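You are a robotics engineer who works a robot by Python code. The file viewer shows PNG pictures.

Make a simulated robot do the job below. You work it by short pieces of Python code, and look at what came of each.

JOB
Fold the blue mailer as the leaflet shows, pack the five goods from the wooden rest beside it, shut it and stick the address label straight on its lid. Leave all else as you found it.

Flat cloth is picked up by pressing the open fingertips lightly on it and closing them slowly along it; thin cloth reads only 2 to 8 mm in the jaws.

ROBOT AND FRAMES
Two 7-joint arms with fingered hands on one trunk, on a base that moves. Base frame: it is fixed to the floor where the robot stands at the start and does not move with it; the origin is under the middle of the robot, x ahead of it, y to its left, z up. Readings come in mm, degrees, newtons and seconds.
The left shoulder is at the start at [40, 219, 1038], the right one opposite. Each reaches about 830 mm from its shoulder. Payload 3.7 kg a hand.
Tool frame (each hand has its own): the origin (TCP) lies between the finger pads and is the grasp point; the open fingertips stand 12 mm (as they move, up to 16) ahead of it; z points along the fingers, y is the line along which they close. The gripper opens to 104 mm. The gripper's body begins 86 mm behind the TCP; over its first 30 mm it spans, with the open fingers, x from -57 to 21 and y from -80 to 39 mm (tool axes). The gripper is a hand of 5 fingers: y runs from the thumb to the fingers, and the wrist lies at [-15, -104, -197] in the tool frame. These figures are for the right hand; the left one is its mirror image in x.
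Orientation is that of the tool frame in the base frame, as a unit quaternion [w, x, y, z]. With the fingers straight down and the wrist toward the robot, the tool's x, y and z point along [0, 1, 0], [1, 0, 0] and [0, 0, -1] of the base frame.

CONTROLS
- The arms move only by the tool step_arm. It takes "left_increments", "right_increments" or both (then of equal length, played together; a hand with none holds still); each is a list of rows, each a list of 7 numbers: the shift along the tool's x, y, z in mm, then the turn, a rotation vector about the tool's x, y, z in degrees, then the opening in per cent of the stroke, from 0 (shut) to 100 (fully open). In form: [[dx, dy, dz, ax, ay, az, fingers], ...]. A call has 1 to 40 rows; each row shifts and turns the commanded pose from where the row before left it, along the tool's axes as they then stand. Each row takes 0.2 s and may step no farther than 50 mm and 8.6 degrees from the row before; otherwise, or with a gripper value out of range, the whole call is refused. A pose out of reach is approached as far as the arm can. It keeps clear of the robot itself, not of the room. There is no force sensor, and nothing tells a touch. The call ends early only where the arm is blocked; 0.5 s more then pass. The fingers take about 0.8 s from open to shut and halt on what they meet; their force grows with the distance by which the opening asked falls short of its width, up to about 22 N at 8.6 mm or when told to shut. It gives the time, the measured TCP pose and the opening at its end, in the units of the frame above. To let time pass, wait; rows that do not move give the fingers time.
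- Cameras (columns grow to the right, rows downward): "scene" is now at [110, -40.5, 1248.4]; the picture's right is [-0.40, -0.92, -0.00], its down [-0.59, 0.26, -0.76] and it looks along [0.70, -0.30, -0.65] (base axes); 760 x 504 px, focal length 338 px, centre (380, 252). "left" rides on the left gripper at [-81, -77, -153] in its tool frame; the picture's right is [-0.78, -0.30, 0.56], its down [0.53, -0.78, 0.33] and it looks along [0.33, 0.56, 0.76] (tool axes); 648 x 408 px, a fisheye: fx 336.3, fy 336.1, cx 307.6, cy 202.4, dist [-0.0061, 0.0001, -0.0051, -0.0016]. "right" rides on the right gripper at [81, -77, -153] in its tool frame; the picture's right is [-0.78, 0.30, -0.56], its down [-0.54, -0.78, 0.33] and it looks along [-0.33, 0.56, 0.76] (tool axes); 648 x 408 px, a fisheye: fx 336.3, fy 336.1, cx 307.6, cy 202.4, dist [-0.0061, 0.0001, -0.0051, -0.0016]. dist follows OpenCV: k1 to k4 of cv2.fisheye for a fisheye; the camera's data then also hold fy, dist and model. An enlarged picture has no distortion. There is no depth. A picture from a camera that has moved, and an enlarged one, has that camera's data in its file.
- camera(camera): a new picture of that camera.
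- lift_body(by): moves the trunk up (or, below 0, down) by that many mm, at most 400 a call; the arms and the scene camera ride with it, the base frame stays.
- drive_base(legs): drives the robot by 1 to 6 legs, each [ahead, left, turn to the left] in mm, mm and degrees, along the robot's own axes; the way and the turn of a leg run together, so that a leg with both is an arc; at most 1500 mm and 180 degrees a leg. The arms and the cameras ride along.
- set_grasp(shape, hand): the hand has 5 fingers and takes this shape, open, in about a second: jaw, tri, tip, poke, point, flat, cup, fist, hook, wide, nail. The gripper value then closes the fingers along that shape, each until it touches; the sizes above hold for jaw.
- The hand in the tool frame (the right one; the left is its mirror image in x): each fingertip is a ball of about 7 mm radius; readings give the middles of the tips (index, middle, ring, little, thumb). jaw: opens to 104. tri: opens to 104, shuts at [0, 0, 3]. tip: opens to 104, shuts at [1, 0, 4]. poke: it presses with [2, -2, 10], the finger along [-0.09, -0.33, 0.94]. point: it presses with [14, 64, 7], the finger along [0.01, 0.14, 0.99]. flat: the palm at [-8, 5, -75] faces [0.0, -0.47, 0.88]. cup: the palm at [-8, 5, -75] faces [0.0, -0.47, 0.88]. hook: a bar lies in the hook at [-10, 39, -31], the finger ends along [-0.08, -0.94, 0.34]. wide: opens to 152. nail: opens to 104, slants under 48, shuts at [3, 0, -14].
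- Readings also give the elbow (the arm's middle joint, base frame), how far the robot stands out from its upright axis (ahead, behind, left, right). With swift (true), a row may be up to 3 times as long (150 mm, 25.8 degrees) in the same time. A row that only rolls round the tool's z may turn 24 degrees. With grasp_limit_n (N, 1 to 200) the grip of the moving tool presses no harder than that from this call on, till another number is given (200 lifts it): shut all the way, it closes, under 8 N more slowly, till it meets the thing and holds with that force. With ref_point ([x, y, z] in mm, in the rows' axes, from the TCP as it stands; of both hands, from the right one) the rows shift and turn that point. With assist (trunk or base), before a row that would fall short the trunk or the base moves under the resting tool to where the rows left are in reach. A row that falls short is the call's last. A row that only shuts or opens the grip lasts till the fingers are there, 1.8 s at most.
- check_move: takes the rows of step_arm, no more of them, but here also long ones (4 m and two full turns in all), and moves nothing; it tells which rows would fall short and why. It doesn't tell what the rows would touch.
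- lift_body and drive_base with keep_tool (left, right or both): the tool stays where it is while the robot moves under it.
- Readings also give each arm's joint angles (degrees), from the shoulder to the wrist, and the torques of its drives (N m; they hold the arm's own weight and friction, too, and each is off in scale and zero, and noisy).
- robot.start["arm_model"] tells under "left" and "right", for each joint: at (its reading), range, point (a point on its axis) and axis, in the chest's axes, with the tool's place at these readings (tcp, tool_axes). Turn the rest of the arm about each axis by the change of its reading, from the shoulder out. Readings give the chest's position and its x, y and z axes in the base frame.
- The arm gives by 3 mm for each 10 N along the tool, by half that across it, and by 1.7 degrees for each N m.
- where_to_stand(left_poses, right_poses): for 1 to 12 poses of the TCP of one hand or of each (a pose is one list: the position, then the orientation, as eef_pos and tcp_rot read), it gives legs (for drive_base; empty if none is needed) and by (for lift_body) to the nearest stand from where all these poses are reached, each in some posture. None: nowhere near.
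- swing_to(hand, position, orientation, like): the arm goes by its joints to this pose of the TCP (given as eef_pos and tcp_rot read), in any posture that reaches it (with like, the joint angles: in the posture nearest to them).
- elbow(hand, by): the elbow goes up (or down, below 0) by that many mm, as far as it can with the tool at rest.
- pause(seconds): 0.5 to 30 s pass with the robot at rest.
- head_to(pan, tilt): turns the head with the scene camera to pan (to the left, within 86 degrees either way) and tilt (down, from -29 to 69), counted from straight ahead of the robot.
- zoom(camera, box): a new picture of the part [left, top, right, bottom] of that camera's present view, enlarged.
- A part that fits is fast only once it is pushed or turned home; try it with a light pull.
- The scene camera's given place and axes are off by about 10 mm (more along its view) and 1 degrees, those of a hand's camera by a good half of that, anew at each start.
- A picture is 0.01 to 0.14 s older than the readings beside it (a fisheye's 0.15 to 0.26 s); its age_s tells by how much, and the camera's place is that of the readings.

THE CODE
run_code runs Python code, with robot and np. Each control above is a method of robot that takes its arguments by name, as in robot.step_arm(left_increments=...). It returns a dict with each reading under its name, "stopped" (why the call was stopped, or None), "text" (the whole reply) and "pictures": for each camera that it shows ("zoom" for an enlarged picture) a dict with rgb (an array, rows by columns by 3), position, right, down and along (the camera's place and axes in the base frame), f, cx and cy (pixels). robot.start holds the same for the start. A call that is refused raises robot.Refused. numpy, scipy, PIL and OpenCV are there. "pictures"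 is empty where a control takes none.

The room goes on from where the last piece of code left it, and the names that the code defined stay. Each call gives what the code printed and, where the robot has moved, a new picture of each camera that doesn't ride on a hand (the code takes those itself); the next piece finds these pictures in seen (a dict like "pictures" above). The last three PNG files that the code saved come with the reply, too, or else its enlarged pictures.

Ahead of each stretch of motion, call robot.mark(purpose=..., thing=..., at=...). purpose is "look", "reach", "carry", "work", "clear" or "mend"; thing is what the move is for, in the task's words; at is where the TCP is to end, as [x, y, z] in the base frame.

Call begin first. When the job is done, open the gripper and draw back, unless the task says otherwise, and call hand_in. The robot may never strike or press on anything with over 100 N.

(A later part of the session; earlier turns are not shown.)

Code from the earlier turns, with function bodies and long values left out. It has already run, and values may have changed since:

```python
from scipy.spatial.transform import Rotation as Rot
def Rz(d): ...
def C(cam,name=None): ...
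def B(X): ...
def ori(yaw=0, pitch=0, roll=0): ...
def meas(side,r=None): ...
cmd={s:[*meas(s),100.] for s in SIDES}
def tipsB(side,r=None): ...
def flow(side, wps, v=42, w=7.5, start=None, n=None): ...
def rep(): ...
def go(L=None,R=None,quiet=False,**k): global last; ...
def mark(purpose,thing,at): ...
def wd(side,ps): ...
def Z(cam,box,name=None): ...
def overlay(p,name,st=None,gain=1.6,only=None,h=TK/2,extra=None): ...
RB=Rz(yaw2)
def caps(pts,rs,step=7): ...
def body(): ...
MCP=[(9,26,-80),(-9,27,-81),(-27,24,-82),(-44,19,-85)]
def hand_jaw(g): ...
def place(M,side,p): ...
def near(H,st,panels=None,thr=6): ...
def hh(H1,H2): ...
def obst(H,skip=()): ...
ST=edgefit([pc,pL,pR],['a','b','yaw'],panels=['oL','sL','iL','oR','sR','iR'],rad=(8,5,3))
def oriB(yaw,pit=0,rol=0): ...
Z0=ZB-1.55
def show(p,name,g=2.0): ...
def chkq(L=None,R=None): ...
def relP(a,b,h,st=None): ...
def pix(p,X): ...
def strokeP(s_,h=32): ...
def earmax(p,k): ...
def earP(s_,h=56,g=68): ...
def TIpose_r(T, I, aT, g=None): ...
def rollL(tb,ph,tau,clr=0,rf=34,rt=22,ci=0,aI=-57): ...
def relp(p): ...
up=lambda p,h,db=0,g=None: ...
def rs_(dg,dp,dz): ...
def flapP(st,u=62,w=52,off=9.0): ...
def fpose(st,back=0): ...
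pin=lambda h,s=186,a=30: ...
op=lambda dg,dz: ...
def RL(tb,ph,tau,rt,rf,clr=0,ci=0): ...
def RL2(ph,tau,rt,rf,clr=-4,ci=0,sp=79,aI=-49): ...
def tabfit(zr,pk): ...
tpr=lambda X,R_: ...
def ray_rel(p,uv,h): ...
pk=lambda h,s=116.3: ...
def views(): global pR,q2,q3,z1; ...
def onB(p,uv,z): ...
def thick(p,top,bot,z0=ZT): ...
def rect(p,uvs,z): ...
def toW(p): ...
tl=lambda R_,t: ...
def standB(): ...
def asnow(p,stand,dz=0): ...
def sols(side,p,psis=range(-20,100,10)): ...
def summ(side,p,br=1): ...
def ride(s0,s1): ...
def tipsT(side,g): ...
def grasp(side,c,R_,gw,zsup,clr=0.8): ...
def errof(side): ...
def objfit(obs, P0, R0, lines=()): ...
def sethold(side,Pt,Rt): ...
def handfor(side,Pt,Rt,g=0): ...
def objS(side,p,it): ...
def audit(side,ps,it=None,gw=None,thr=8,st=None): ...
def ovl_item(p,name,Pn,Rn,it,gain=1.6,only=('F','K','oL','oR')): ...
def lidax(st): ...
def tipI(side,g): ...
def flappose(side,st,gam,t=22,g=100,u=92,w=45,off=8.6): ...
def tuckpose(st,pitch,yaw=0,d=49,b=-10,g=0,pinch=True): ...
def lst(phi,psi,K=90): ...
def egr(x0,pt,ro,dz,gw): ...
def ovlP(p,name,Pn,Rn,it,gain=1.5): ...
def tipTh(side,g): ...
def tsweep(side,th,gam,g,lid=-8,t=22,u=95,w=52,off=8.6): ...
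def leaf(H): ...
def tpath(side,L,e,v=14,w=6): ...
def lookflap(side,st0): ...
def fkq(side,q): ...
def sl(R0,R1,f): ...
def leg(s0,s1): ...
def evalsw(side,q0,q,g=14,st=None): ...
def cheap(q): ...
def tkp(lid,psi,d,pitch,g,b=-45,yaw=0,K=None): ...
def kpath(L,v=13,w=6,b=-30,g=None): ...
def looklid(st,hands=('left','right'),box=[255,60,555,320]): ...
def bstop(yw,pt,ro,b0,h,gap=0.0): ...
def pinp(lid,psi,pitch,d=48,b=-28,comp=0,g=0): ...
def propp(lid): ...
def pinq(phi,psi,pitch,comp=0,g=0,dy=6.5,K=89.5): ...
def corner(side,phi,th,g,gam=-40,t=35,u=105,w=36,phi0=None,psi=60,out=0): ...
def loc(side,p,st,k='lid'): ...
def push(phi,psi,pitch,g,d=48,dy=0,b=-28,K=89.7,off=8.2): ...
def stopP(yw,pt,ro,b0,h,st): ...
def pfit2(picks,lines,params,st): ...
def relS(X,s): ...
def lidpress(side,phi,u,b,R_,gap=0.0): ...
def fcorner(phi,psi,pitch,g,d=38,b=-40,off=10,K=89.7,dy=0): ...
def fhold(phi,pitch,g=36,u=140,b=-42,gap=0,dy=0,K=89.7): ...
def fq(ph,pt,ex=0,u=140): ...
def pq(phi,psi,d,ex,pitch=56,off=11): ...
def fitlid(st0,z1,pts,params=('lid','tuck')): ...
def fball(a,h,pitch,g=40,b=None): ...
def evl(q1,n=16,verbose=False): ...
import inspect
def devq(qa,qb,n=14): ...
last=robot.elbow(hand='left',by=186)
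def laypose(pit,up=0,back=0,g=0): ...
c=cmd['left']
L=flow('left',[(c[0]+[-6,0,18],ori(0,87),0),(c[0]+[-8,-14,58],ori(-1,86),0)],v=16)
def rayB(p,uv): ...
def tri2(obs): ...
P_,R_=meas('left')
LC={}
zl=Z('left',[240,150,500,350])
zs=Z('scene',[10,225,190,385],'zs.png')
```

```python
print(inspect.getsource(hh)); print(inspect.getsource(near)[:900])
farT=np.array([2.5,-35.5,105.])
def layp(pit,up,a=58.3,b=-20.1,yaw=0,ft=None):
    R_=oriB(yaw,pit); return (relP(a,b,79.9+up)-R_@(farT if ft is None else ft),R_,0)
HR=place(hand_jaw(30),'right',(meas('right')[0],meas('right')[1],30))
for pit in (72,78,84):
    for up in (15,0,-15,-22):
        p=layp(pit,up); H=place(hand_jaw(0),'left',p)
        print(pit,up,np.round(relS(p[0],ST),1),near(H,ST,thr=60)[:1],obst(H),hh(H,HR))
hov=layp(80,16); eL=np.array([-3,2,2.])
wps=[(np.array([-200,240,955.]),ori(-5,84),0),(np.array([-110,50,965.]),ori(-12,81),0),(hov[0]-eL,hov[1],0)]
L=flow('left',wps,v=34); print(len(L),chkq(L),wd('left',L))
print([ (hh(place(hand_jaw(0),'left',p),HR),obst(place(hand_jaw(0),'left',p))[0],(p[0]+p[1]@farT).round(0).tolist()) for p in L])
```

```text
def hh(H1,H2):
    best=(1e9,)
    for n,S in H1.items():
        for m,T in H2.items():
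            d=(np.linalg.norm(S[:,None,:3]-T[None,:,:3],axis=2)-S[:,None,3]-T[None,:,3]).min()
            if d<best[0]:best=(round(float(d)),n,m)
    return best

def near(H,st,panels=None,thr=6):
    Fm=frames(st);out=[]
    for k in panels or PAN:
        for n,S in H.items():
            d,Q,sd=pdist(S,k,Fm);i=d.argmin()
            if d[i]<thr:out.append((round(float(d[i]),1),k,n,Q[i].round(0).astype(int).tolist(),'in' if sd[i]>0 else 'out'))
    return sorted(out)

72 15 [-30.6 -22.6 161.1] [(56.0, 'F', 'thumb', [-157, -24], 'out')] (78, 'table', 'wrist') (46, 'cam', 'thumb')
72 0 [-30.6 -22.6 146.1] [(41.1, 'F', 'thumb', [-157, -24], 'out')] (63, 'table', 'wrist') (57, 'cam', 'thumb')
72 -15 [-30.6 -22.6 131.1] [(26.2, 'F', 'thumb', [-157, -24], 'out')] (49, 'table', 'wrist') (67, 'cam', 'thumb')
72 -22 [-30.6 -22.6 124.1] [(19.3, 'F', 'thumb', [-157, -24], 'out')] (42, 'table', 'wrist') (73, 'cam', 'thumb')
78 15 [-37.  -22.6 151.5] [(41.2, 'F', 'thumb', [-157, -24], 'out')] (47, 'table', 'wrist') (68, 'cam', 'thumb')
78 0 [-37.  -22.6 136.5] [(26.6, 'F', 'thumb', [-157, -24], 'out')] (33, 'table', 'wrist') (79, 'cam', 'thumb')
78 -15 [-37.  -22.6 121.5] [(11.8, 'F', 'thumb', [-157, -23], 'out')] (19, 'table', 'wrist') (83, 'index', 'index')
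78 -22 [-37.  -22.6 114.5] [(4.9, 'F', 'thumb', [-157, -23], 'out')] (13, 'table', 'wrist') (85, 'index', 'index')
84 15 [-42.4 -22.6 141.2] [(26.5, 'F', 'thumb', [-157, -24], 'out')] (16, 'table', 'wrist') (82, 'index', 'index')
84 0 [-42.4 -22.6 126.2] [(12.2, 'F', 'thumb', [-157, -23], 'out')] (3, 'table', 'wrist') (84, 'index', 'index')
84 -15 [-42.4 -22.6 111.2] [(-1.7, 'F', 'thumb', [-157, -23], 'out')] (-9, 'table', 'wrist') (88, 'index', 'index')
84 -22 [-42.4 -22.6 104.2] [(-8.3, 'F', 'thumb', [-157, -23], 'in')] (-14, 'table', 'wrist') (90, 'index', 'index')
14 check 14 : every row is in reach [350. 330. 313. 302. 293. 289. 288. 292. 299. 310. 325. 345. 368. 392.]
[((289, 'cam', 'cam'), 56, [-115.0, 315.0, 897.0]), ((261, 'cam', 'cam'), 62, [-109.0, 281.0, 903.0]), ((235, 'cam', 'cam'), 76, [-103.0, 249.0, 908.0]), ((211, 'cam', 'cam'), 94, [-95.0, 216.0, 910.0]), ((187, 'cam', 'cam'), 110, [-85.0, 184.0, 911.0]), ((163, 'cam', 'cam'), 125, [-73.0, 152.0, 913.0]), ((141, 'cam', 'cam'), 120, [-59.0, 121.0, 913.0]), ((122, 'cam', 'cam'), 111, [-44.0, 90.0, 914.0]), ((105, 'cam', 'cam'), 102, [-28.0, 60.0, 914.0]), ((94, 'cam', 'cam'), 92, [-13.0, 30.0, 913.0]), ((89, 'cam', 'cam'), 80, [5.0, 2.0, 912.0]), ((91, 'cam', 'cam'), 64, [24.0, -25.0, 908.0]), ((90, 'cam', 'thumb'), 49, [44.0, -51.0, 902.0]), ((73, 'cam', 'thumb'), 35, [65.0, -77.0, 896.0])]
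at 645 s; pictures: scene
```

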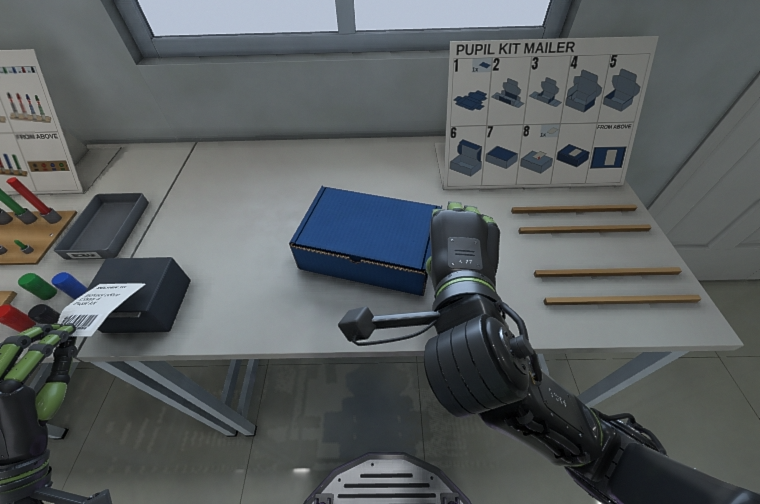

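```python
hov=layp(76,15); eL=np.array([-3,2,2.])
wps=[(np.array([-200,240,958.]),ori(-5,83),0),(np.array([-110,50,970.]),ori(-12,78),0),(hov[0]-eL,hov[1],0)]
L=flow('left',wps,v=32); s_=chkq(L); print(len(L),s_)
assert 'every row' in s_
mark('carry','address label',layp(74,-18)[0])
go(L); print(last['left_fingertips'],B(last['left_elbow']))
zs=Z('scene',[285,170,445,300],'zs.png'); pr=C('right'); show(pr,'r.png',1.3); pl=C('left'); show(pl,'l.png',1.3)
```

```text
15 check 15 : every row is in reach
t 648.8 | ["left joints allow a turn about the tool's z of: [120.0, -90.0]"]
left P [-27.8 -51.1 958.9] err [-2.4  2.9  3.9] rot [-0.3 -0.1 -0.2] gap 0.0 q [ 32.  31. -75. 113. 103.  61. -78.]
right P [-118.2 -146.4  972.2] err [-0.   2.5  2. ] rot [ 0.  -0.2 -0. ] gap 33.0 q [  20.   13.  -54.  144.  -40. -101.   42.]
[[-6.0, 6.5, 3.9], [9.9, 5.5, 3.2], [27.3, 2.3, -1.4], [43.0, 3.1, -12.0], [0.2, -5.9, 2.1]] [-322.2  302.7  910.7]
at 649 s; pictures: scene, zs.png, r.png, l.png
```

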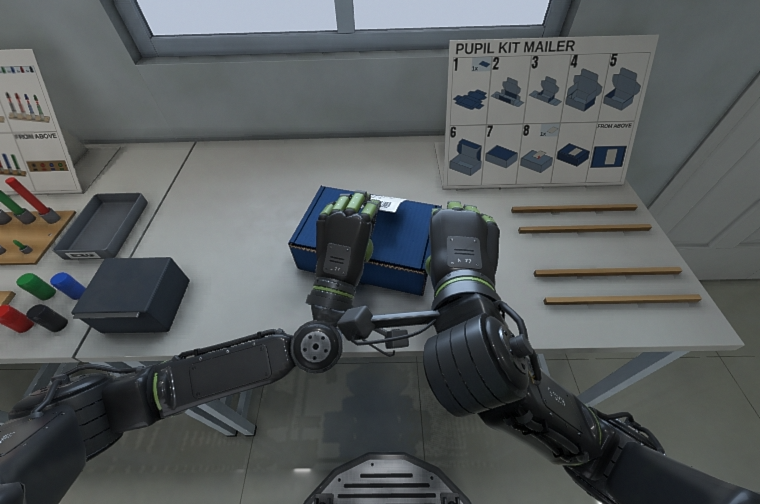

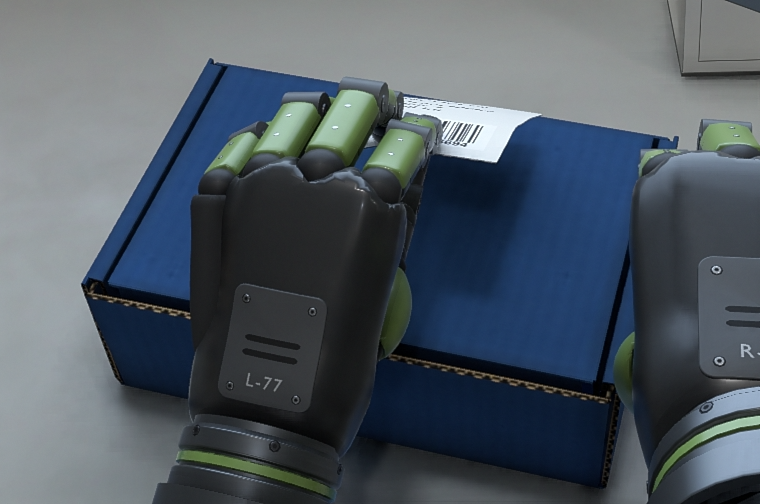

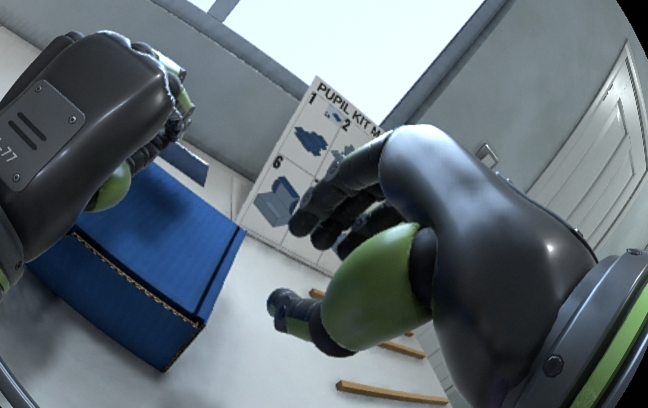

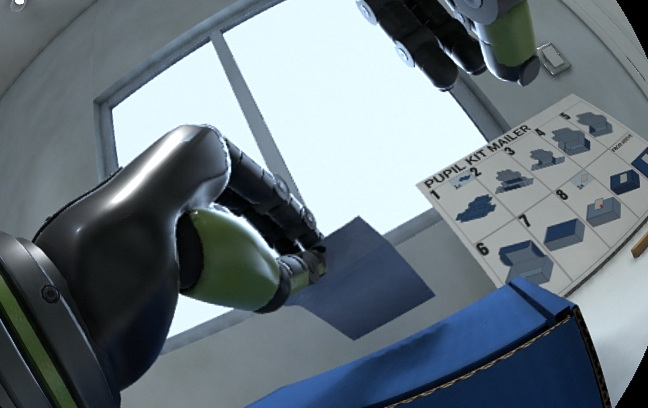

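```python
zs=Z('scene',[350,180,430,235],'zs.png'); zr=Z('right',[130,110,250,240]); show(zr,'zr.png',1.6); zl=Z('left',[290,200,460,350]); show(zl,'zl.png',1.5)
P_,R_=meas('left')
for n in LC: print(n,[pix(z_,P_+R_@LC[n]).round(0) for z_ in (zs,zr,zl)])
```

```text
FR [array([525., 180.]), array([416., 397.]), array([520., 386.])]
FL [array([162., 124.]), array([104., 187.]), array([223., 539.])]
NR [array([409., 301.]), array([410., 280.]), array([219.,  89.])]
bR [array([451., 226.]), array([434., 296.]), array([317., 171.])]
at 649 s; pictures: zs.png, zr.png, zl.png
```

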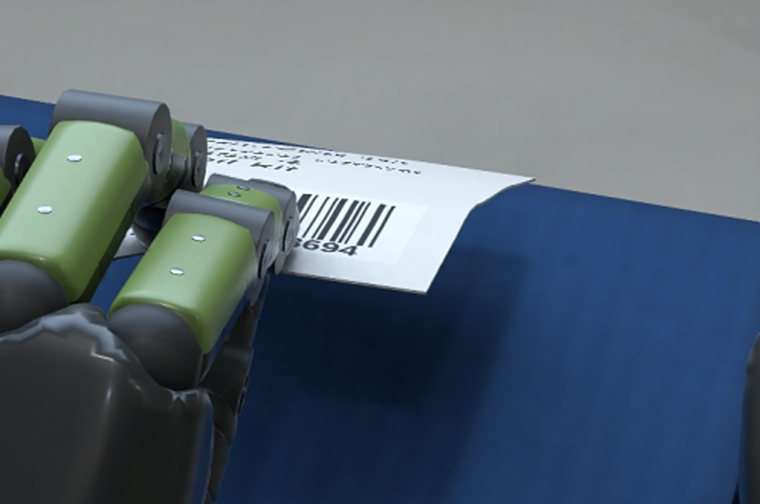

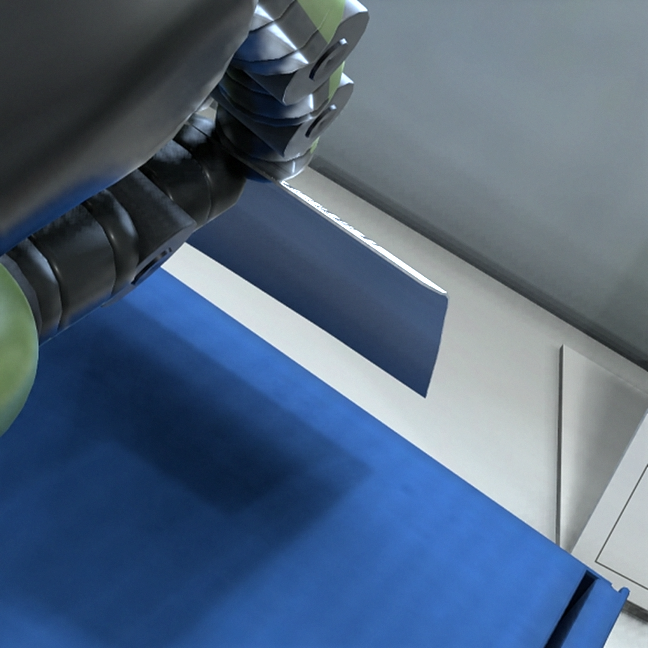

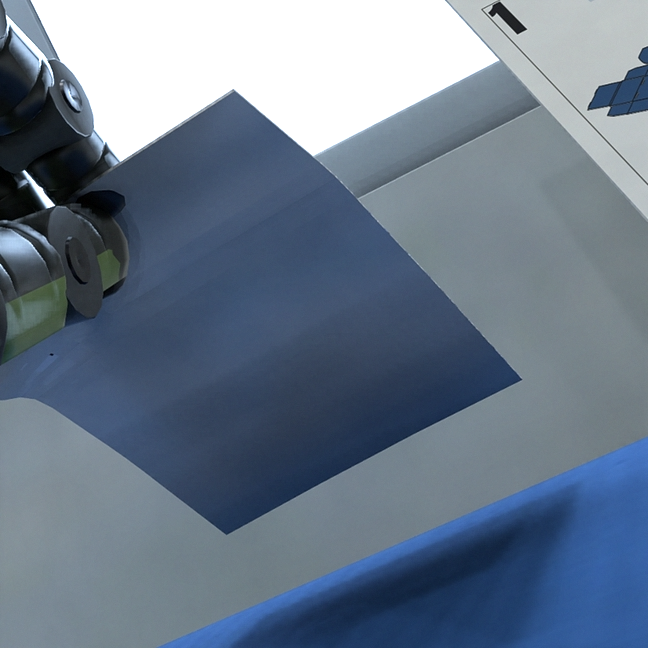

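```python
obsL={'FR':[(zs,(536,180)),(zr,(426,397)),(zl,(522,380))],'NR':[(zs,(427,293)),(zr,(447,294)),(zl,(233.5,89.5))]}
for n,o in obsL.items():
    X,r=tri2(o); print(n,np.round(relS(X,ST),1),r,'tool',(R_.T@(X-P_)).round(1)); LC[n]=R_.T@(X-P_)
    for i in range(3):
        X,r=tri2([o[j] for j in range(3) if j!=i]); print('    w/o',i,np.round(relS(X,ST),1),r)
# far left corner: on the left camera's ray, 76.4 from the far right one
o,d=rayB(zl,(226.5,534)); XF=P_+R_@LC['FR']
ts=np.arange(200,400,0.2); dd=np.linalg.norm(o+ts[:,None]*d-XF,axis=1); 
for i in np.where(np.diff(np.sign(dd-76.4)))[0]: print('FL',np.round(relS(o+ts[i]*d,ST),1),pix(zs,o+ts[i]*d).round(0),pix(zr,o+ts[i]*d).round(0))
zb=Z('scene',[280,170,450,305]); overlay(zb,'ob.png',only=['lid','F'],gain=1.3)
zrb=Z('right',[20,150,270,390]); overlay(zrb,'or.png',only=['lid','F'],gain=1.3)
zlb=Z('left',[330,240,620,408]); overlay(zlb,'ol.png',only=['lid','F'],gain=1.3)
```

```text
FR [ 61.8 -60.2  97.3] [0.6, 0.4, 0.7] tool [-38.  -34.6 108.1]
    w/o 0 [ 62.9 -59.7  97.2] [0.4, 0.4]
    w/o 1 [ 61.7 -60.1  97.2] [0.7, 0.7]
    w/o 2 [ 60.7 -60.7  98.2] [0.3, 0.3]
NR [-35.7 -60.8 158.4] [0.5, 2.2, 1.7] tool [-39.3   1.3  -1.3]
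    w/o 0 [-35.3 -61.  158.5] [2.0, 2.0]
    w/o 1 [-35.7 -59.7 158.1] [0.6, 0.6]
    w/o 2 [-37.8 -62.  160.1] [1.2, 1.2]
FL [ 8.1 -5.9 97.9] [207. 312.] [ 81. 305.]
FL [56.5 15.9 94.4] [172. 146.] [107. 201.]
at 649 s; pictures: ob.png, or.png, ol.png
```

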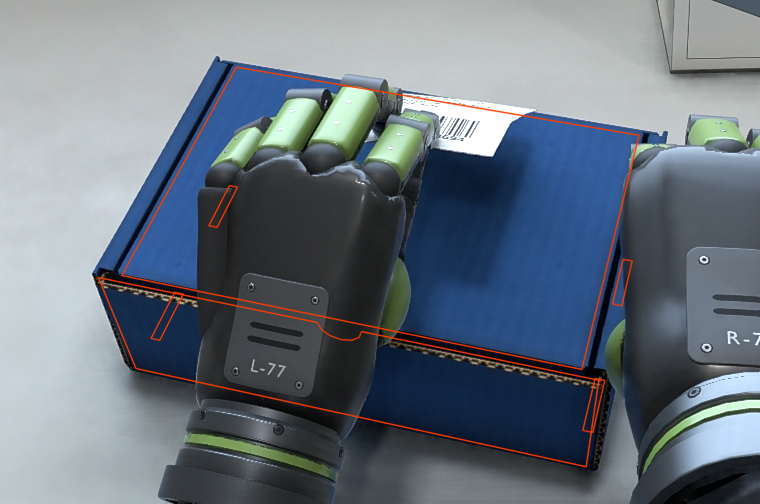

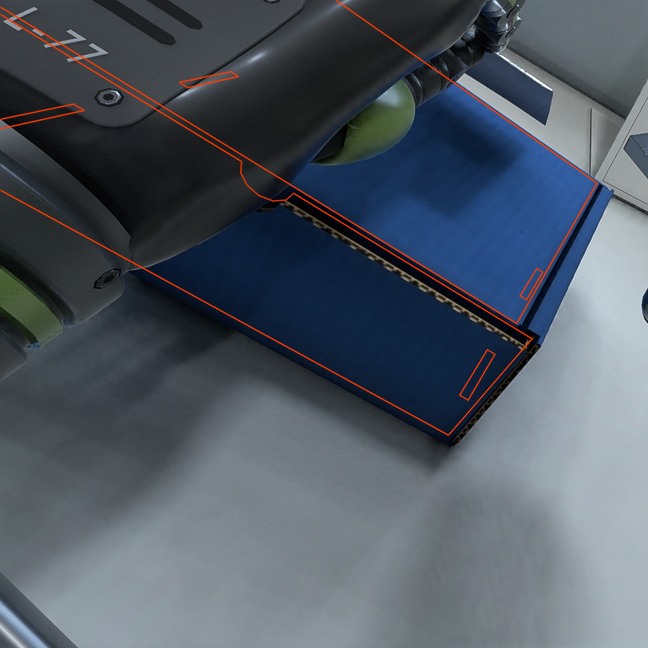

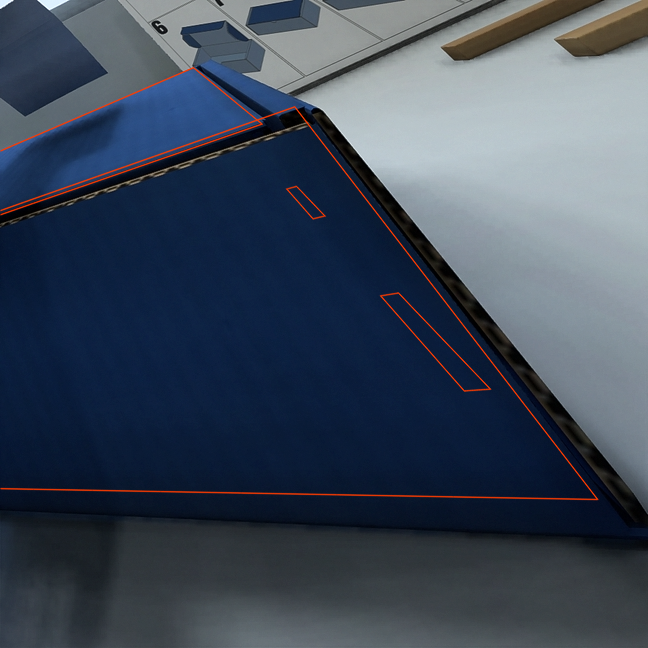

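```python
def planeB(p,u1,u2):
    o,d1=rayB(p,u1); _,d2=rayB(p,u2); n=np.cross(d1,d2); return o,n/np.linalg.norm(n)
o,d=rayB(zl,(226.5,534))
for p_,u1,u2 in ((zr,(426,397),(186,243)),(zs,(536,180),(207,138))):
    o2,n=planeB(p_,u1,u2); t=(o2-o)@n/(d@n); X=o+t*d; print(np.round(relS(X,ST),1),np.linalg.norm(X-XF),d@n)
# edge direction from the three planes
Ns=np.array([planeB(zr,(426,397),(186,243))[1],planeB(zs,(536,180),(207,138))[1],planeB(zl,(522,380),(226.5,534))[1]])
v=np.linalg.svd(Ns)[2][-1]; v=Rz(-ST['yaw'])@v; v*=np.sign(v[1]); print('far edge dir',v.round(3),np.degrees(np.arctan2(-v[0],v[1])),np.linalg.svd(Ns)[1])
Ns=np.array([planeB(zr,(447,294),(290,185))[1],planeB(zs,(427,293),(280,274))[1],planeB(zl,(233.5,89.5),(100,175))[1]])
v=np.linalg.svd(Ns)[2][-1]; v=Rz(-ST['yaw'])@v; v*=np.sign(v[1]); print('near edge dir',v.round(3),np.degrees(np.arctan2(-v[0],v[1])))
print(np.round(relS(P_,ST),1),Rot.from_matrix(R_@oriB(0,76).T).as_rotvec(degrees=True))
```

```text
[60.6 17.8 94.2] 78.03537428952707 0.34182504015036774
[60.5 17.8 94.2] 78.00626581894282 0.5858464125894307
far edge dir [-0.  1. -0.] 0.9479134530628822 [1.7 0.5 0. ]
near edge dir [-0.  1. -0.] 2.0282884567816604
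[-34.7 -21.6 156.6] [-0.3 -0.1 -0.2]
at 649 s; pictures: none, as the robot has not moved
```

```python
eL=errof('left'); bT=-20.6
def layq(a,d,pit,g=0,e=None,yaw=0,b=None): return (relP(a,bT if b is None else b,79.9+d)-(eL if e is None else e),oriB(yaw,pit),g)
wps=[layq(-37.6,66,76),layq(-38.2,60,75.5),layq(-43.5,50,72),layq(-47.2,40,66.5)]
L=flow('left',wps,v=8,w=3); s_=chkq(L); print(len(L),s_); assert 'every row' in s_
for p in L[-1:]+[layq(-49.6,28,60,e=np.zeros(3))]:
    H=place(hand_jaw(0),'left',p); print(near(H,ST,thr=60)[:1],obst(H),hh(H,HR))
go(L); print(np.round(relS(meas('left')[0],ST),1),last['left_fingertips'])
zs=Z('scene',[345,180,435,245],'zs.png'); zr=Z('right',[100,130,240,270]); show(zr,'zr.png',1.6); zl=Z('left',[290,180,480,350]); show(zl,'zl.png',1.5)
```

```text
6 check 6 : every row is in reach
[(16.2, 'F', 'thumb', [-157, -23], 'in')] (60, 'table', 'wrist') (75, 'cam', 'thumb')
[(11.5, 'F', 'thumb', [-157, -21], 'in')] (78, 'table', 'wrist') (70, 'cam', 'thumb')
t 650.5 | ["left joints allow a turn about the tool's z of: [120.0, -90.0]"]
left P [-42.8 -48.6 921.6] err [-5.6  1.1  3.4] rot [-0.3 -0.  -0.1] gap 0.0 q [ 30.  32. -75. 116. 113.  61. -84.]
right P [-118.3 -146.4  972.2] err [-0.2  2.6  2. ] rot [ 0.  -0.2 -0. ] gap 33.0 q [  20.   13.  -54.  144.  -40. -101.   42.]
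[-49.8 -23.2 119.3] [[-6.0, 6.5, 3.9], [9.9, 5.5, 3.2], [27.3, 2.3, -1.4], [43.0, 3.1, -12.0], [0.2, -5.9, 2.1]]
at 650 s; pictures: scene, zs.png, zr.png, zl.png
```

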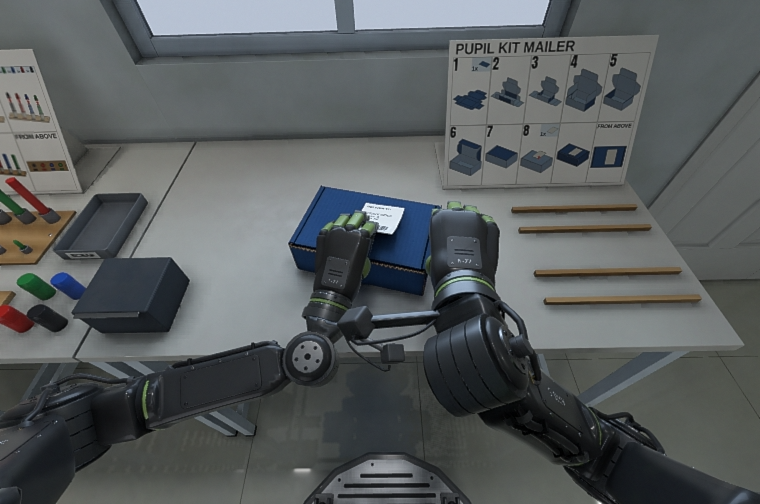

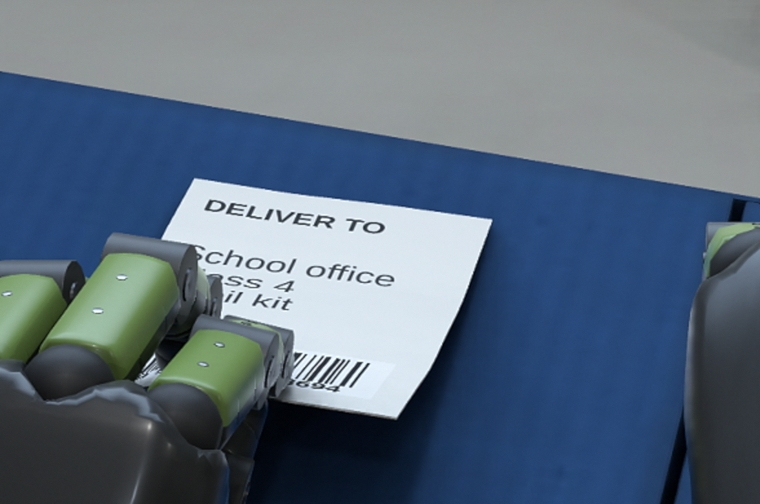

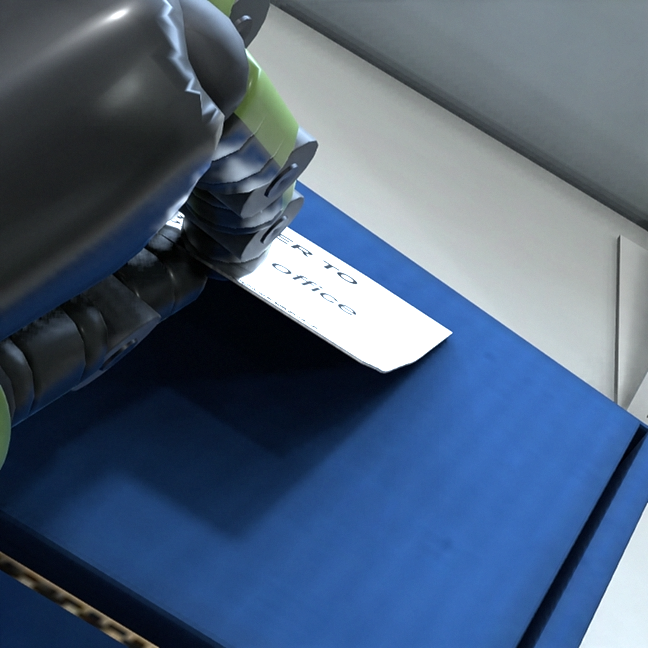

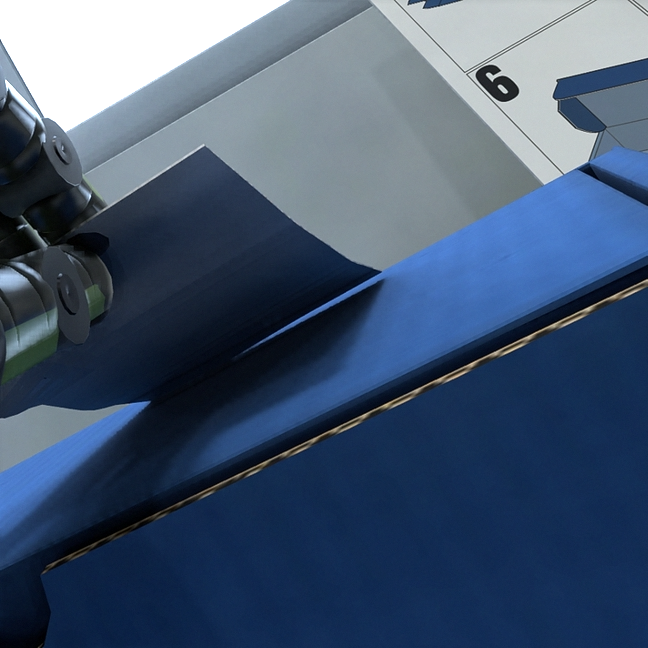

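```python
P_,R_=meas('left'); ZL=Z0+79.9
for n,o in {'FR':[(zs,(492.5,219)),(zr,(452.5,332.5)),(zl,(383,271))],'NR':[(zs,(398,419)),(zr,(385,373)),(zl,(205,145))]}.items():
    X,r=tri2(o); print(n,np.round(relS(X,ST),1),r,'tool',(R_.T@(X-P_)).round(1))
    for i in range(3):
        X,r=tri2([o[j] for j in range(3) if j!=i]); print('    w/o',i,np.round(relS(X,ST),1),r)
for n,uv in [('FL',(194,178.5)),('FR',(492.5,219)),('mid',(345,199)),('Ledge',(160,238)),('back1',(0,71.5)),('back2',(733,198)),('side',(733,200)),('side2',(659,500))]:
    print(n,np.round(relS(onB(zs,uv,ZL),ST),1))
zs2=Z('scene',[355,195,415,240],'zs2.png'); zl2=Z('left',[345,225,425,295]); show(zl2,'zl2.png',1.8)
```

```text
FR [ 57.9 -57.4  77.7] [0.0, 0.2, 0.2] tool [-33.8   4.5 115.5]
    w/o 0 [ 57.7 -57.4  77.8] [0.2, 0.2]
    w/o 1 [ 58.  -57.2  77.7] [0.1, 0.1]
    w/o 2 [ 58.1 -57.5  77.6] [0.1, 0.1]
NR [-49.9 -60.5 121.1] [1.1, 2.6, 1.6] tool [-37.2   1.4  -0.7]
    w/o 0 [-50.7 -61.1 121.1] [2.1, 2.1]
    w/o 1 [-49.6 -59.1 121. ] [0.3, 0.3]
    w/o 2 [-50.7 -61.4 122. ] [1.8, 1.8]
FL [51.9 18.2 79.9]
FR [ 55.8 -57.8  79.9]
mid [ 53.9 -20.5  79.9]
Ledge [29.5 20.3 79.9]
back1 [78.5 79.3 79.9]
back2 [  77.5 -114.1   79.9]
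side [  76.8 -114.2   79.9]
side2 [ -23.4 -113.9   79.9]
at 650 s; pictures: zs2.png, zl2.png
```

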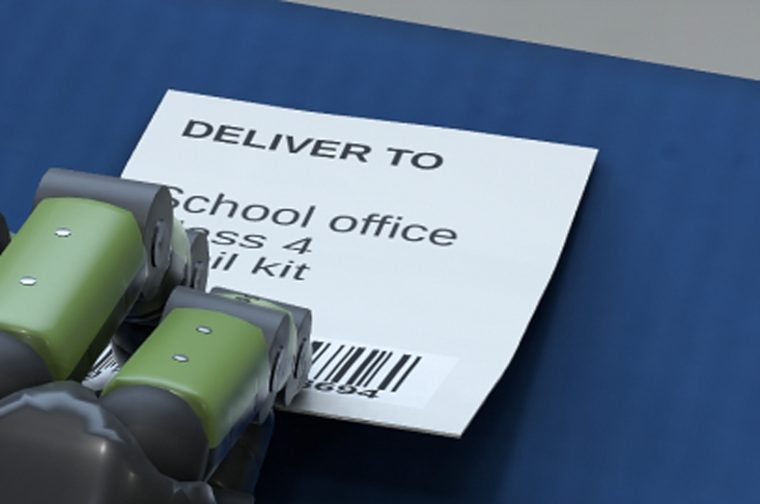

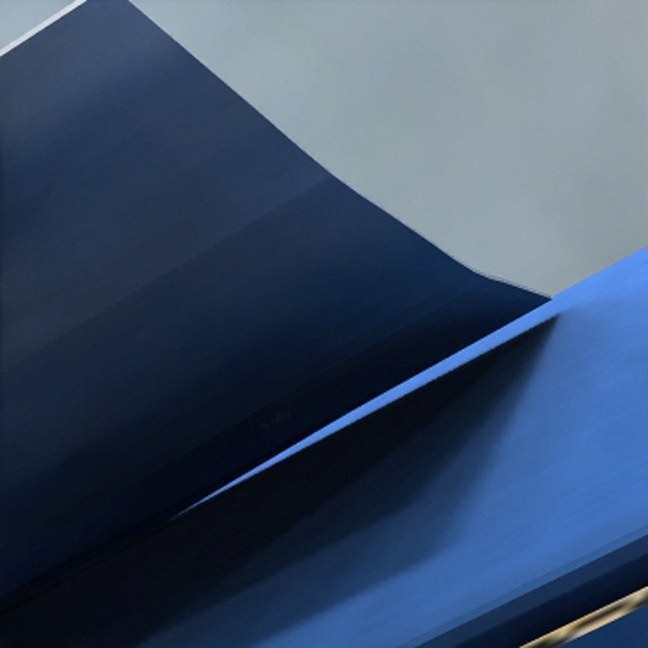

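```python
eL=errof('left')
wps=[layq(-49.5,33,63,b=-20.6),layq(-50,27.5,60,b=-20.2)]
L=flow('left',wps,v=5,w=2.5); s_=chkq(L); print(len(L),s_); assert 'every row' in s_
go(L); print(np.round(relS(meas('left')[0],ST),1),last['left_fingertips'])
zs=Z('scene',[350,195,420,250],'zs.png'); zr=Z('right',[100,150,230,280]); show(zr,'zr.png',1.1); zl=Z('left',[290,170,440,320]); show(zl,'zl.png',1.8)
```

```text
3 check 3 : every row is in reach
t 651.5 | ["left joints allow a turn about the tool's z of: [120.0, -90.0]"]
left P [-40.1 -45.4 908.9] err [-3.6  1.3  2.6] rot [-0.3 -0.1 -0. ] gap 0.0 q [ 31.  33. -74. 118. 122.  61. -90.]
right P [-118.2 -146.4  972.2] err [-0.   2.5  2. ] rot [ 0.  -0.2 -0. ] gap 33.0 q [  20.   13.  -54.  144.  -40. -101.   42.]
[-48.1 -19.4 106.6] [[-6.0, 6.5, 3.9], [9.9, 5.5, 3.2], [27.3, 2.3, -1.4], [43.0, 3.1, -12.0], [0.2, -5.9, 2.1]]
at 651 s; pictures: scene, zs.png, zr.png, zl.png
```

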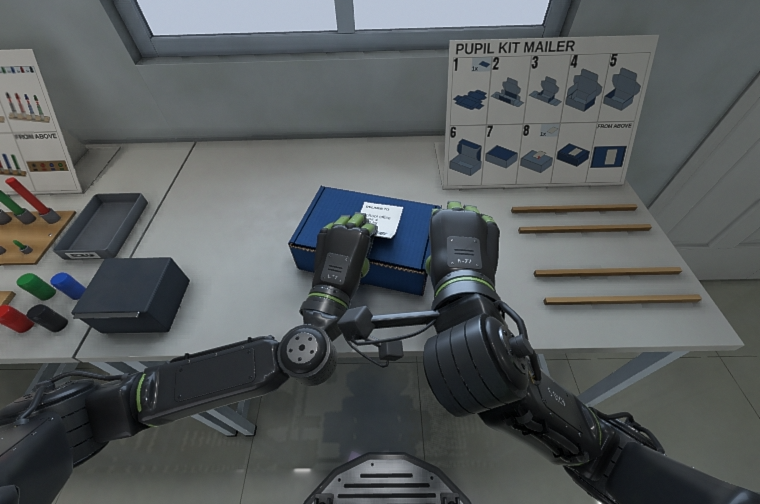

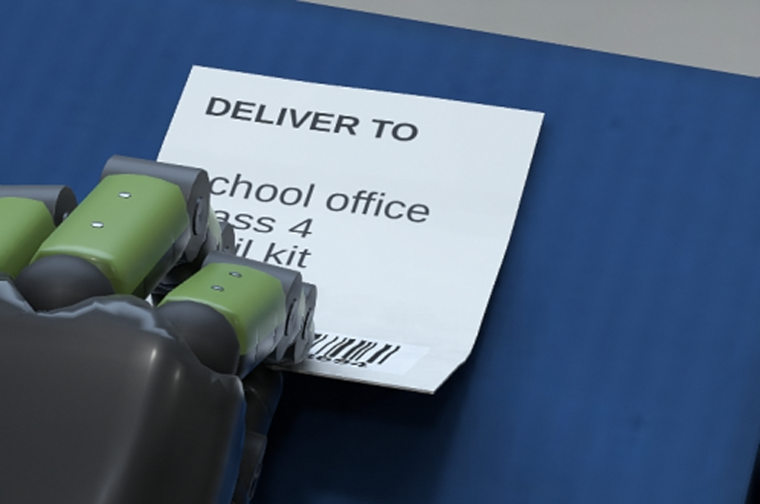

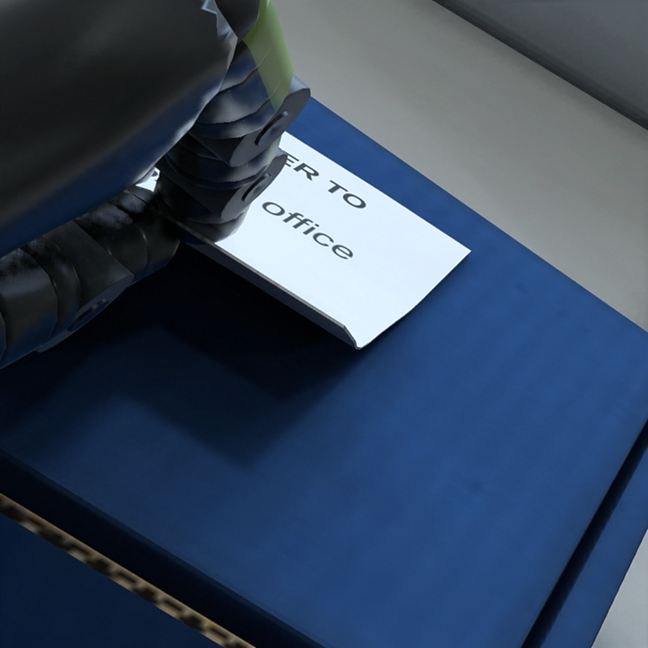

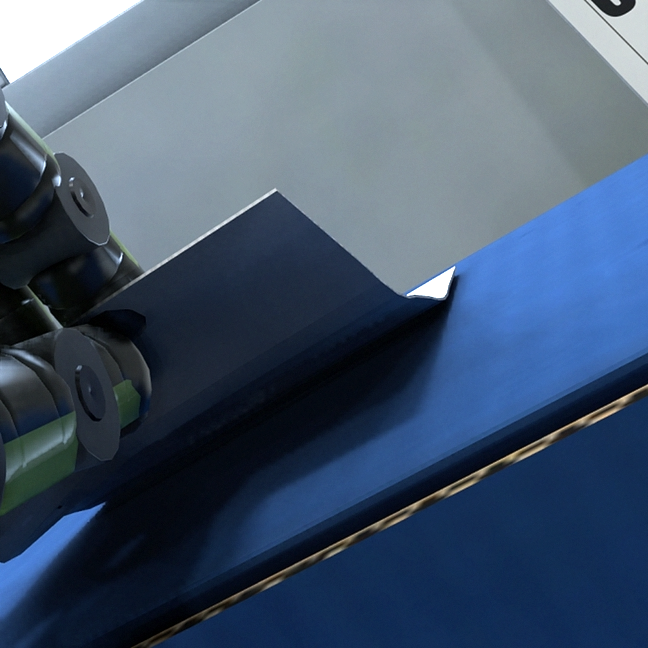

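```python
P_,R_=meas('left')
for n,o in {'FR':[(zs,(544.5,113)),(zr,(471,251)),(zl,(455,266))],'NR':[(zs,(434,394)),(zr,(357,348)),(zl,(276,189))]}.items():
    X,r=tri2(o); print(n,np.round(relS(X,ST),1),r,'tool',(R_.T@(X-P_)).round(1))
for h in (77,79.5):
  for n,uv in [('FL',(193,66)),('FR',(544.5,113)),('Ledge',(157,161)),('R1',(522,195)),('R2',(497,277)),('back1',(298,0)),('back2',(759,76.5))]:
    print(h,n,np.round(relS(onB(zs,uv,Z0+h),ST),1))
zb=Z('scene',[280,170,450,305],'zb.png')
```

```text
FR [ 60.4 -53.5  77.1] [0.4, 0.1, 0.5] tool [-33.9  28.2 108.9]
NR [-50.9 -58.  110.5] [1.3, 2.5, 1.6] tool [-38.6   1.8  -4.3]
77 FL [56.5 22.5 77. ]
77 FR [ 60.6 -53.9  77. ]
77 Ledge [27.1 21.5 77. ]
77 R1 [ 35.8 -54.7  77. ]
77 R2 [ 12.1 -55.   77. ]
77 back1 [82.1  6.2 77. ]
77 back2 [ 82.4 -95.7  77. ]
79.5 FL [53.9 21.6 79.5]
79.5 FR [ 58.  -54.4  79.5]
79.5 Ledge [24.7 20.6 79.5]
79.5 R1 [ 33.4 -55.2  79.5]
79.5 R2 [  9.8 -55.5  79.5]
79.5 back1 [79.4  5.4 79.5]
79.5 back2 [ 79.8 -96.   79.5]
at 651 s; pictures: zb.png
```

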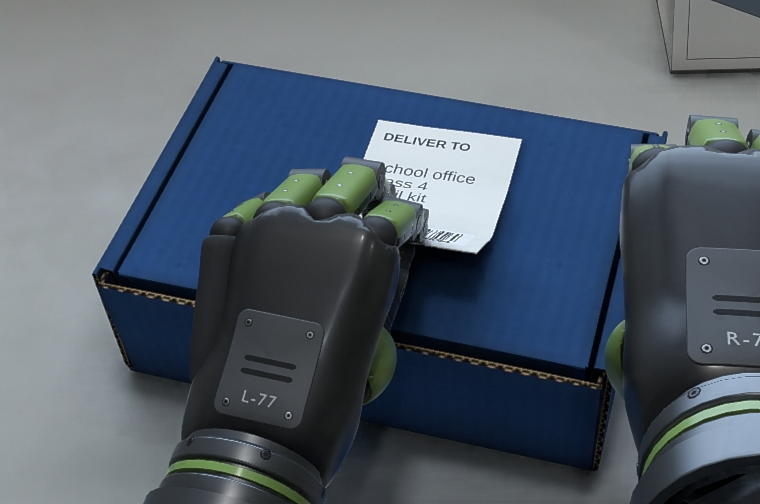

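```python
for h in (77,):
  for n,uv in [('BL',(231,63)),('BR',(648,130)),('FL',(118,272)),('FR',(590,368))]:
    print(h,n,np.round(relS(onB(zb,uv,Z0+h),ST),1))
mark('reach','address label, to press it down',relP(30,-20,90))
last=robot.set_grasp(shape='flat',hand='right'); print(last['t'],last['stopped'],last['right_finger_gap'],last['right_fingertips']); rep()
pr=C('right'); show(pr,'r.png',1.3)
```

```text
77 BL [ 80.7 114.9  77. ]
77 BR [  83.2 -116.1   77. ]
77 FL [-74.4 113.3  77. ]
77 FR [ -74.3 -115.6   77. ]
652.4 None 95.7 [[11.7, 91.4, -20.6], [-10.8, 99.6, -14.1], [-32.7, 94.1, -19.5], [-54.0, 70.2, -30.8], [44.5, 54.7, -47.0]]
left P [-40.2 -45.3 908.7] err [-3.7  1.4  2.4] rot [-0.4 -0.2 -0.1] gap 0.0 q [ 31.  33. -75. 118. 122.  61. -90.]
right P [-118.3 -146.4  972.3] err [-0.2  2.6  2.1] rot [ 0.  -0.2 -0. ] gap 95.7 q [  20.   13.  -54.  144.  -40. -101.   42.]
at 652 s; pictures: scene, r.png
```

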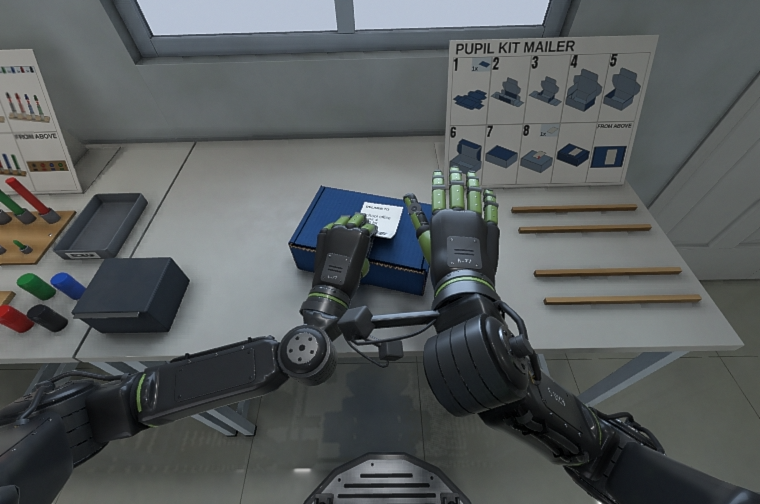

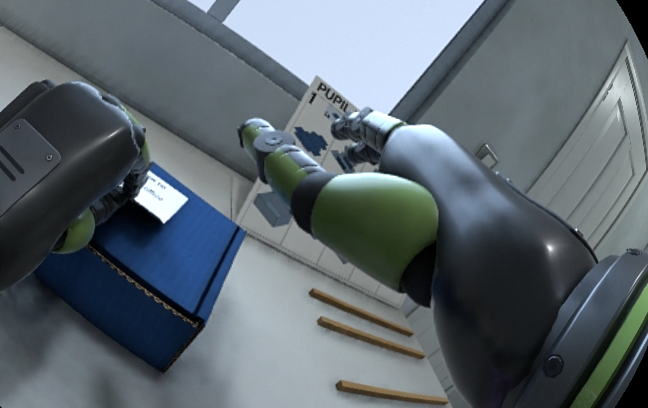

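```python
cmd['right'][2]=100
print(MCP)
FT=np.array(last['right_fingertips'])
def hand_flat():
    M=body()
    for n,t,m in zip(['index','middle','ring','little'],FT,MCP): M[n]=caps([t,np.array(m,float)],[8.5,10])
    b0=np.array([2,-38,-112.]); M['thumb']=caps([FT[4],b0+(FT[4]-b0)*0.55+[4,0,0],b0+(FT[4]-b0)*0.3+[4,-3,0],b0],[9,12,18,15]); return M
HF=hand_flat(); HLID=77.3
def fpose(side,a,b,gap,yaw,pit,rol=0,e=None):
    # middle fingertip's pad 'gap' above the lid at (a,b)
    R_=oriB(yaw,pit,rol); t=FT[1]*([-1,1,1] if side=='left' else [1,1,1])
    return (relP(a,b,HLID+8.5+gap)-R_@t-(np.zeros(3) if e is None else e),R_,100)
HL=place(hand_jaw(20),'left',(meas('left')[0],meas('left')[1],20))
for yw in (70,80,90,100):
  for pit in (14,22):
    p=fpose('right',40,-14,0,yw,pit); H=place(HF,'right',p)
    print(yw,pit,hh(H,HL),wd('right',[p]),summ('right',p,-1)); print('     ',[np.round(relS(p[0]+p[1]@t,ST),0).tolist() for t in FT])
```

```text
[(9, 26, -80), (-9, 27, -81), (-27, 24, -82), (-44, 19, -85)]
70 14 (7, 'thumb', 'index') [412.] psi -20..90 e.g. 30 [28, 21, -23, 103, 53, -71, -23]
      [[16.0, -15.0, 90.0], [40.0, -14.0, 86.0], [58.0, -28.0, 90.0], [70.0, -59.0, 95.0], [-30.0, -44.0, 107.0]]
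70 22 (13, 'thumb', 'index') [416.] psi -20..90 e.g. 30 [22, 22, -22, 102, 57, -61, -29]
      [[15.0, -16.0, 89.0], [40.0, -14.0, 86.0], [58.0, -28.0, 89.0], [69.0, -60.0, 90.0], [-30.0, -46.0, 100.0]]
80 14 (19, 'thumb', 'index') [446.] psi -20..90 e.g. 30 [32, 21, -22, 94, 63, -75, -37]
      [[16.0, -20.0, 90.0], [40.0, -14.0, 86.0], [60.0, -24.0, 90.0], [77.0, -54.0, 95.0], [-23.0, -55.0, 107.0]]
80 22 (24, 'thumb', 'index') [452.] psi -20..90 e.g. 30 [28, 21, -20, 92, 70, -66, -44]
      [[16.0, -20.0, 89.0], [40.0, -14.0, 86.0], [60.0, -25.0, 89.0], [77.0, -54.0, 90.0], [-24.0, -58.0, 100.0]]
90 14 (31, 'thumb', 'index') [485.] psi -20..90 e.g. 30 [38, 20, -22, 83, 72, -80, -51]
      [[18.0, -24.0, 90.0], [40.0, -14.0, 86.0], [62.0, -21.0, 90.0], [83.0, -47.0, 95.0], [-15.0, -66.0, 107.0]]
90 22 (35, 'thumb', 'index') [492.] psi -20..90 e.g. 30 [35, 20, -21, 80, 79, -74, -58]
      [[18.0, -24.0, 89.0], [40.0, -14.0, 86.0], [62.0, -21.0, 89.0], [83.0, -48.0, 90.0], [-15.0, -68.0, 100.0]]
100 14 (43, 'thumb', 'index') [525.] psi -20..90 e.g. 30 [45, 18, -24, 69, 77, -85, -64]
      [[20.0, -27.0, 90.0], [40.0, -14.0, 86.0], [63.0, -17.0, 90.0], [88.0, -39.0, 95.0], [-6.0, -74.0, 107.0]]
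100 22 (47, 'thumb', 'index') [535.] psi -20..90 e.g. 30 [43, 18, -23, 66, 85, -81, -71]
      [[20.0, -28.0, 89.0], [40.0, -14.0, 86.0], [63.0, -17.0, 89.0], [88.0, -40.0, 90.0], [-5.0, -77.0, 100.0]]
at 652 s; pictures: none, as the robot has not moved
```

```python
c=cmd['left']; Lp=(c[0],Rz(-2.2)@c[1],0)
eR=np.array([0,1.,0.5])
pre_r=fpose('right',32,-20,8,92,25,e=eR)
Rr=flow('right',[fpose('right',25,-75,85,55,30,e=eR),fpose('right',32,-24,28,88,25,e=eR),pre_r],v=40,w=7.5)
Ll=flow('left',[Lp],n=4)
HL=place(hand_jaw(0),'left',(meas('left')[0],meas('left')[1],0))
print(len(Rr),chkq(Ll,Rr),wd('right',Rr))
for p in Rr:
    H=place(HF,'right',p); print(hh(H,HL),near(H,ST,thr=40)[:1],obst(H),np.round(relS(p[0]+p[1]@FT[4],ST),0))
```

```text
12 check 12 : right hand would fall short: row 1, 2, 3 (row 1: joint 4 at its end (1 is at the shoulder); short by 10.0 mm and 6.0 degrees; another posture of the arm reache [223. 225. 234. 250. 271. 297. 326. 355. 386. 419. 454. 494.]
(74, 'thumb', 'index') [] (208, 'table', 'wrist') [-81. -94. 230.]
(67, 'cam', 'cam') [] (200, 'table', 'wrist') [-76. -93. 220.]
(65, 'thumb', 'index') [] (192, 'table', 'wrist') [-71. -93. 211.]
(61, 'thumb', 'index') [] (185, 'table', 'wrist') [-66. -92. 202.]
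(57, 'thumb', 'index') [] (178, 'leaflet', 'ring') [-61. -91. 192.]
(53, 'thumb', 'index') [] (170, 'table', 'middle') [-55. -90. 183.]
(50, 'thumb', 'index') [] (160, 'table', 'little') [-50. -89. 173.]
(46, 'thumb', 'index') [] (150, 'table', 'middle') [-45. -87. 164.]
(44, 'thumb', 'index') [] (141, 'table', 'middle') [-40. -84. 156.]
(41, 'thumb', 'index') [] (129, 'table', 'middle') [-34. -81. 146.]
(37, 'index', 'index') [(34.3, 'lid', 'middle', [204, -29], 'out')] (114, 'table', 'middle') [-28. -78. 132.]
(38, 'index', 'index') [(6.3, 'lid', 'middle', [204, -21], 'out')] (86, 'table', 'middle') [-21. -78. 104.]
at 652 s; pictures: scene
```

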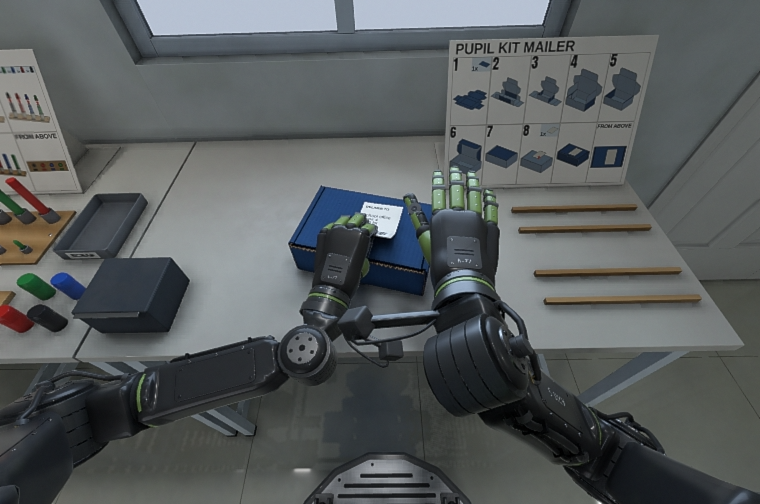

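```python
cr=cmd['right']
w0=(cr[0]+[45,-8,-6],Rz(10)@cr[1],100)
Rr=flow('right',[w0,fpose('right',45,-80,85,55,30,e=eR),fpose('right',33,-26,28,86,25,e=eR),fpose('right',32,-20,12,92,25,e=eR)],v=40,w=7.5)+[pre_r]
s_=chkq(Ll,Rr); print(len(Rr),s_,wd('right',Rr))
print([hh(place(HF,'right',p),HL)[0] for p in Rr],min(obst(place(HF,'right',p)) for p in Rr))
assert 'every row' in s_
go(Ll,Rr); print(np.round(relS(meas('left')[0],ST),1),last['right_fingertips']); print([np.round(relS(t,ST),1).tolist() for t in tipsB('right')])
zs=Z('scene',[340,185,440,260],'zs.png'); zl=Z('left',[290,130,480,320]); show(zl,'zl.png',1.6); pr=C('right'); show(pr,'r.png',1.2)
```

```text
13 check 13 : every row is in reach [241. 249. 260. 274. 293. 316. 342. 369. 396. 425. 457. 492. 494.]
[72, 68, 68, 72, 67, 63, 60, 55, 48, 42, 37, 37, 38] (86, 'table', 'middle')
t 655.5 | ["left joints allow a turn about the tool's z of: [120.0, -100.0]", "right joints allow a turn about the tool's z of: [20.0, -120.0]"]
left P [-40.3 -43.8 909.4] err [-3.8  2.9  3.1] rot [-0.3 -0.1  0.3] gap 0.0 q [ 32.  34. -75. 119. 122.  58. -89.]
right P [   5.9 -148.3  841.2] err [-0.1 -0.2  0.5] rot [ 0. -0. -0.] gap 95.7 q [ 49.  38. -55.  81. 110. -51. -64.]
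[-48.7 -18.  107.1] [[12.0, 95.8, -24.7], [-10.9, 105.9, -18.6], [-32.0, 96.3, -23.0], [-55.4, 75.2, -37.3], [41.2, 57.3, -47.0]]
[[9.8, -29.9, 101.9], [32.2, -17.4, 100.6], [53.7, -27.3, 100.5], [77.9, -51.6, 104.6], [-17.9, -75.2, 105.8]]
at 655 s; pictures: scene, zs.png, zl.png, r.png
```

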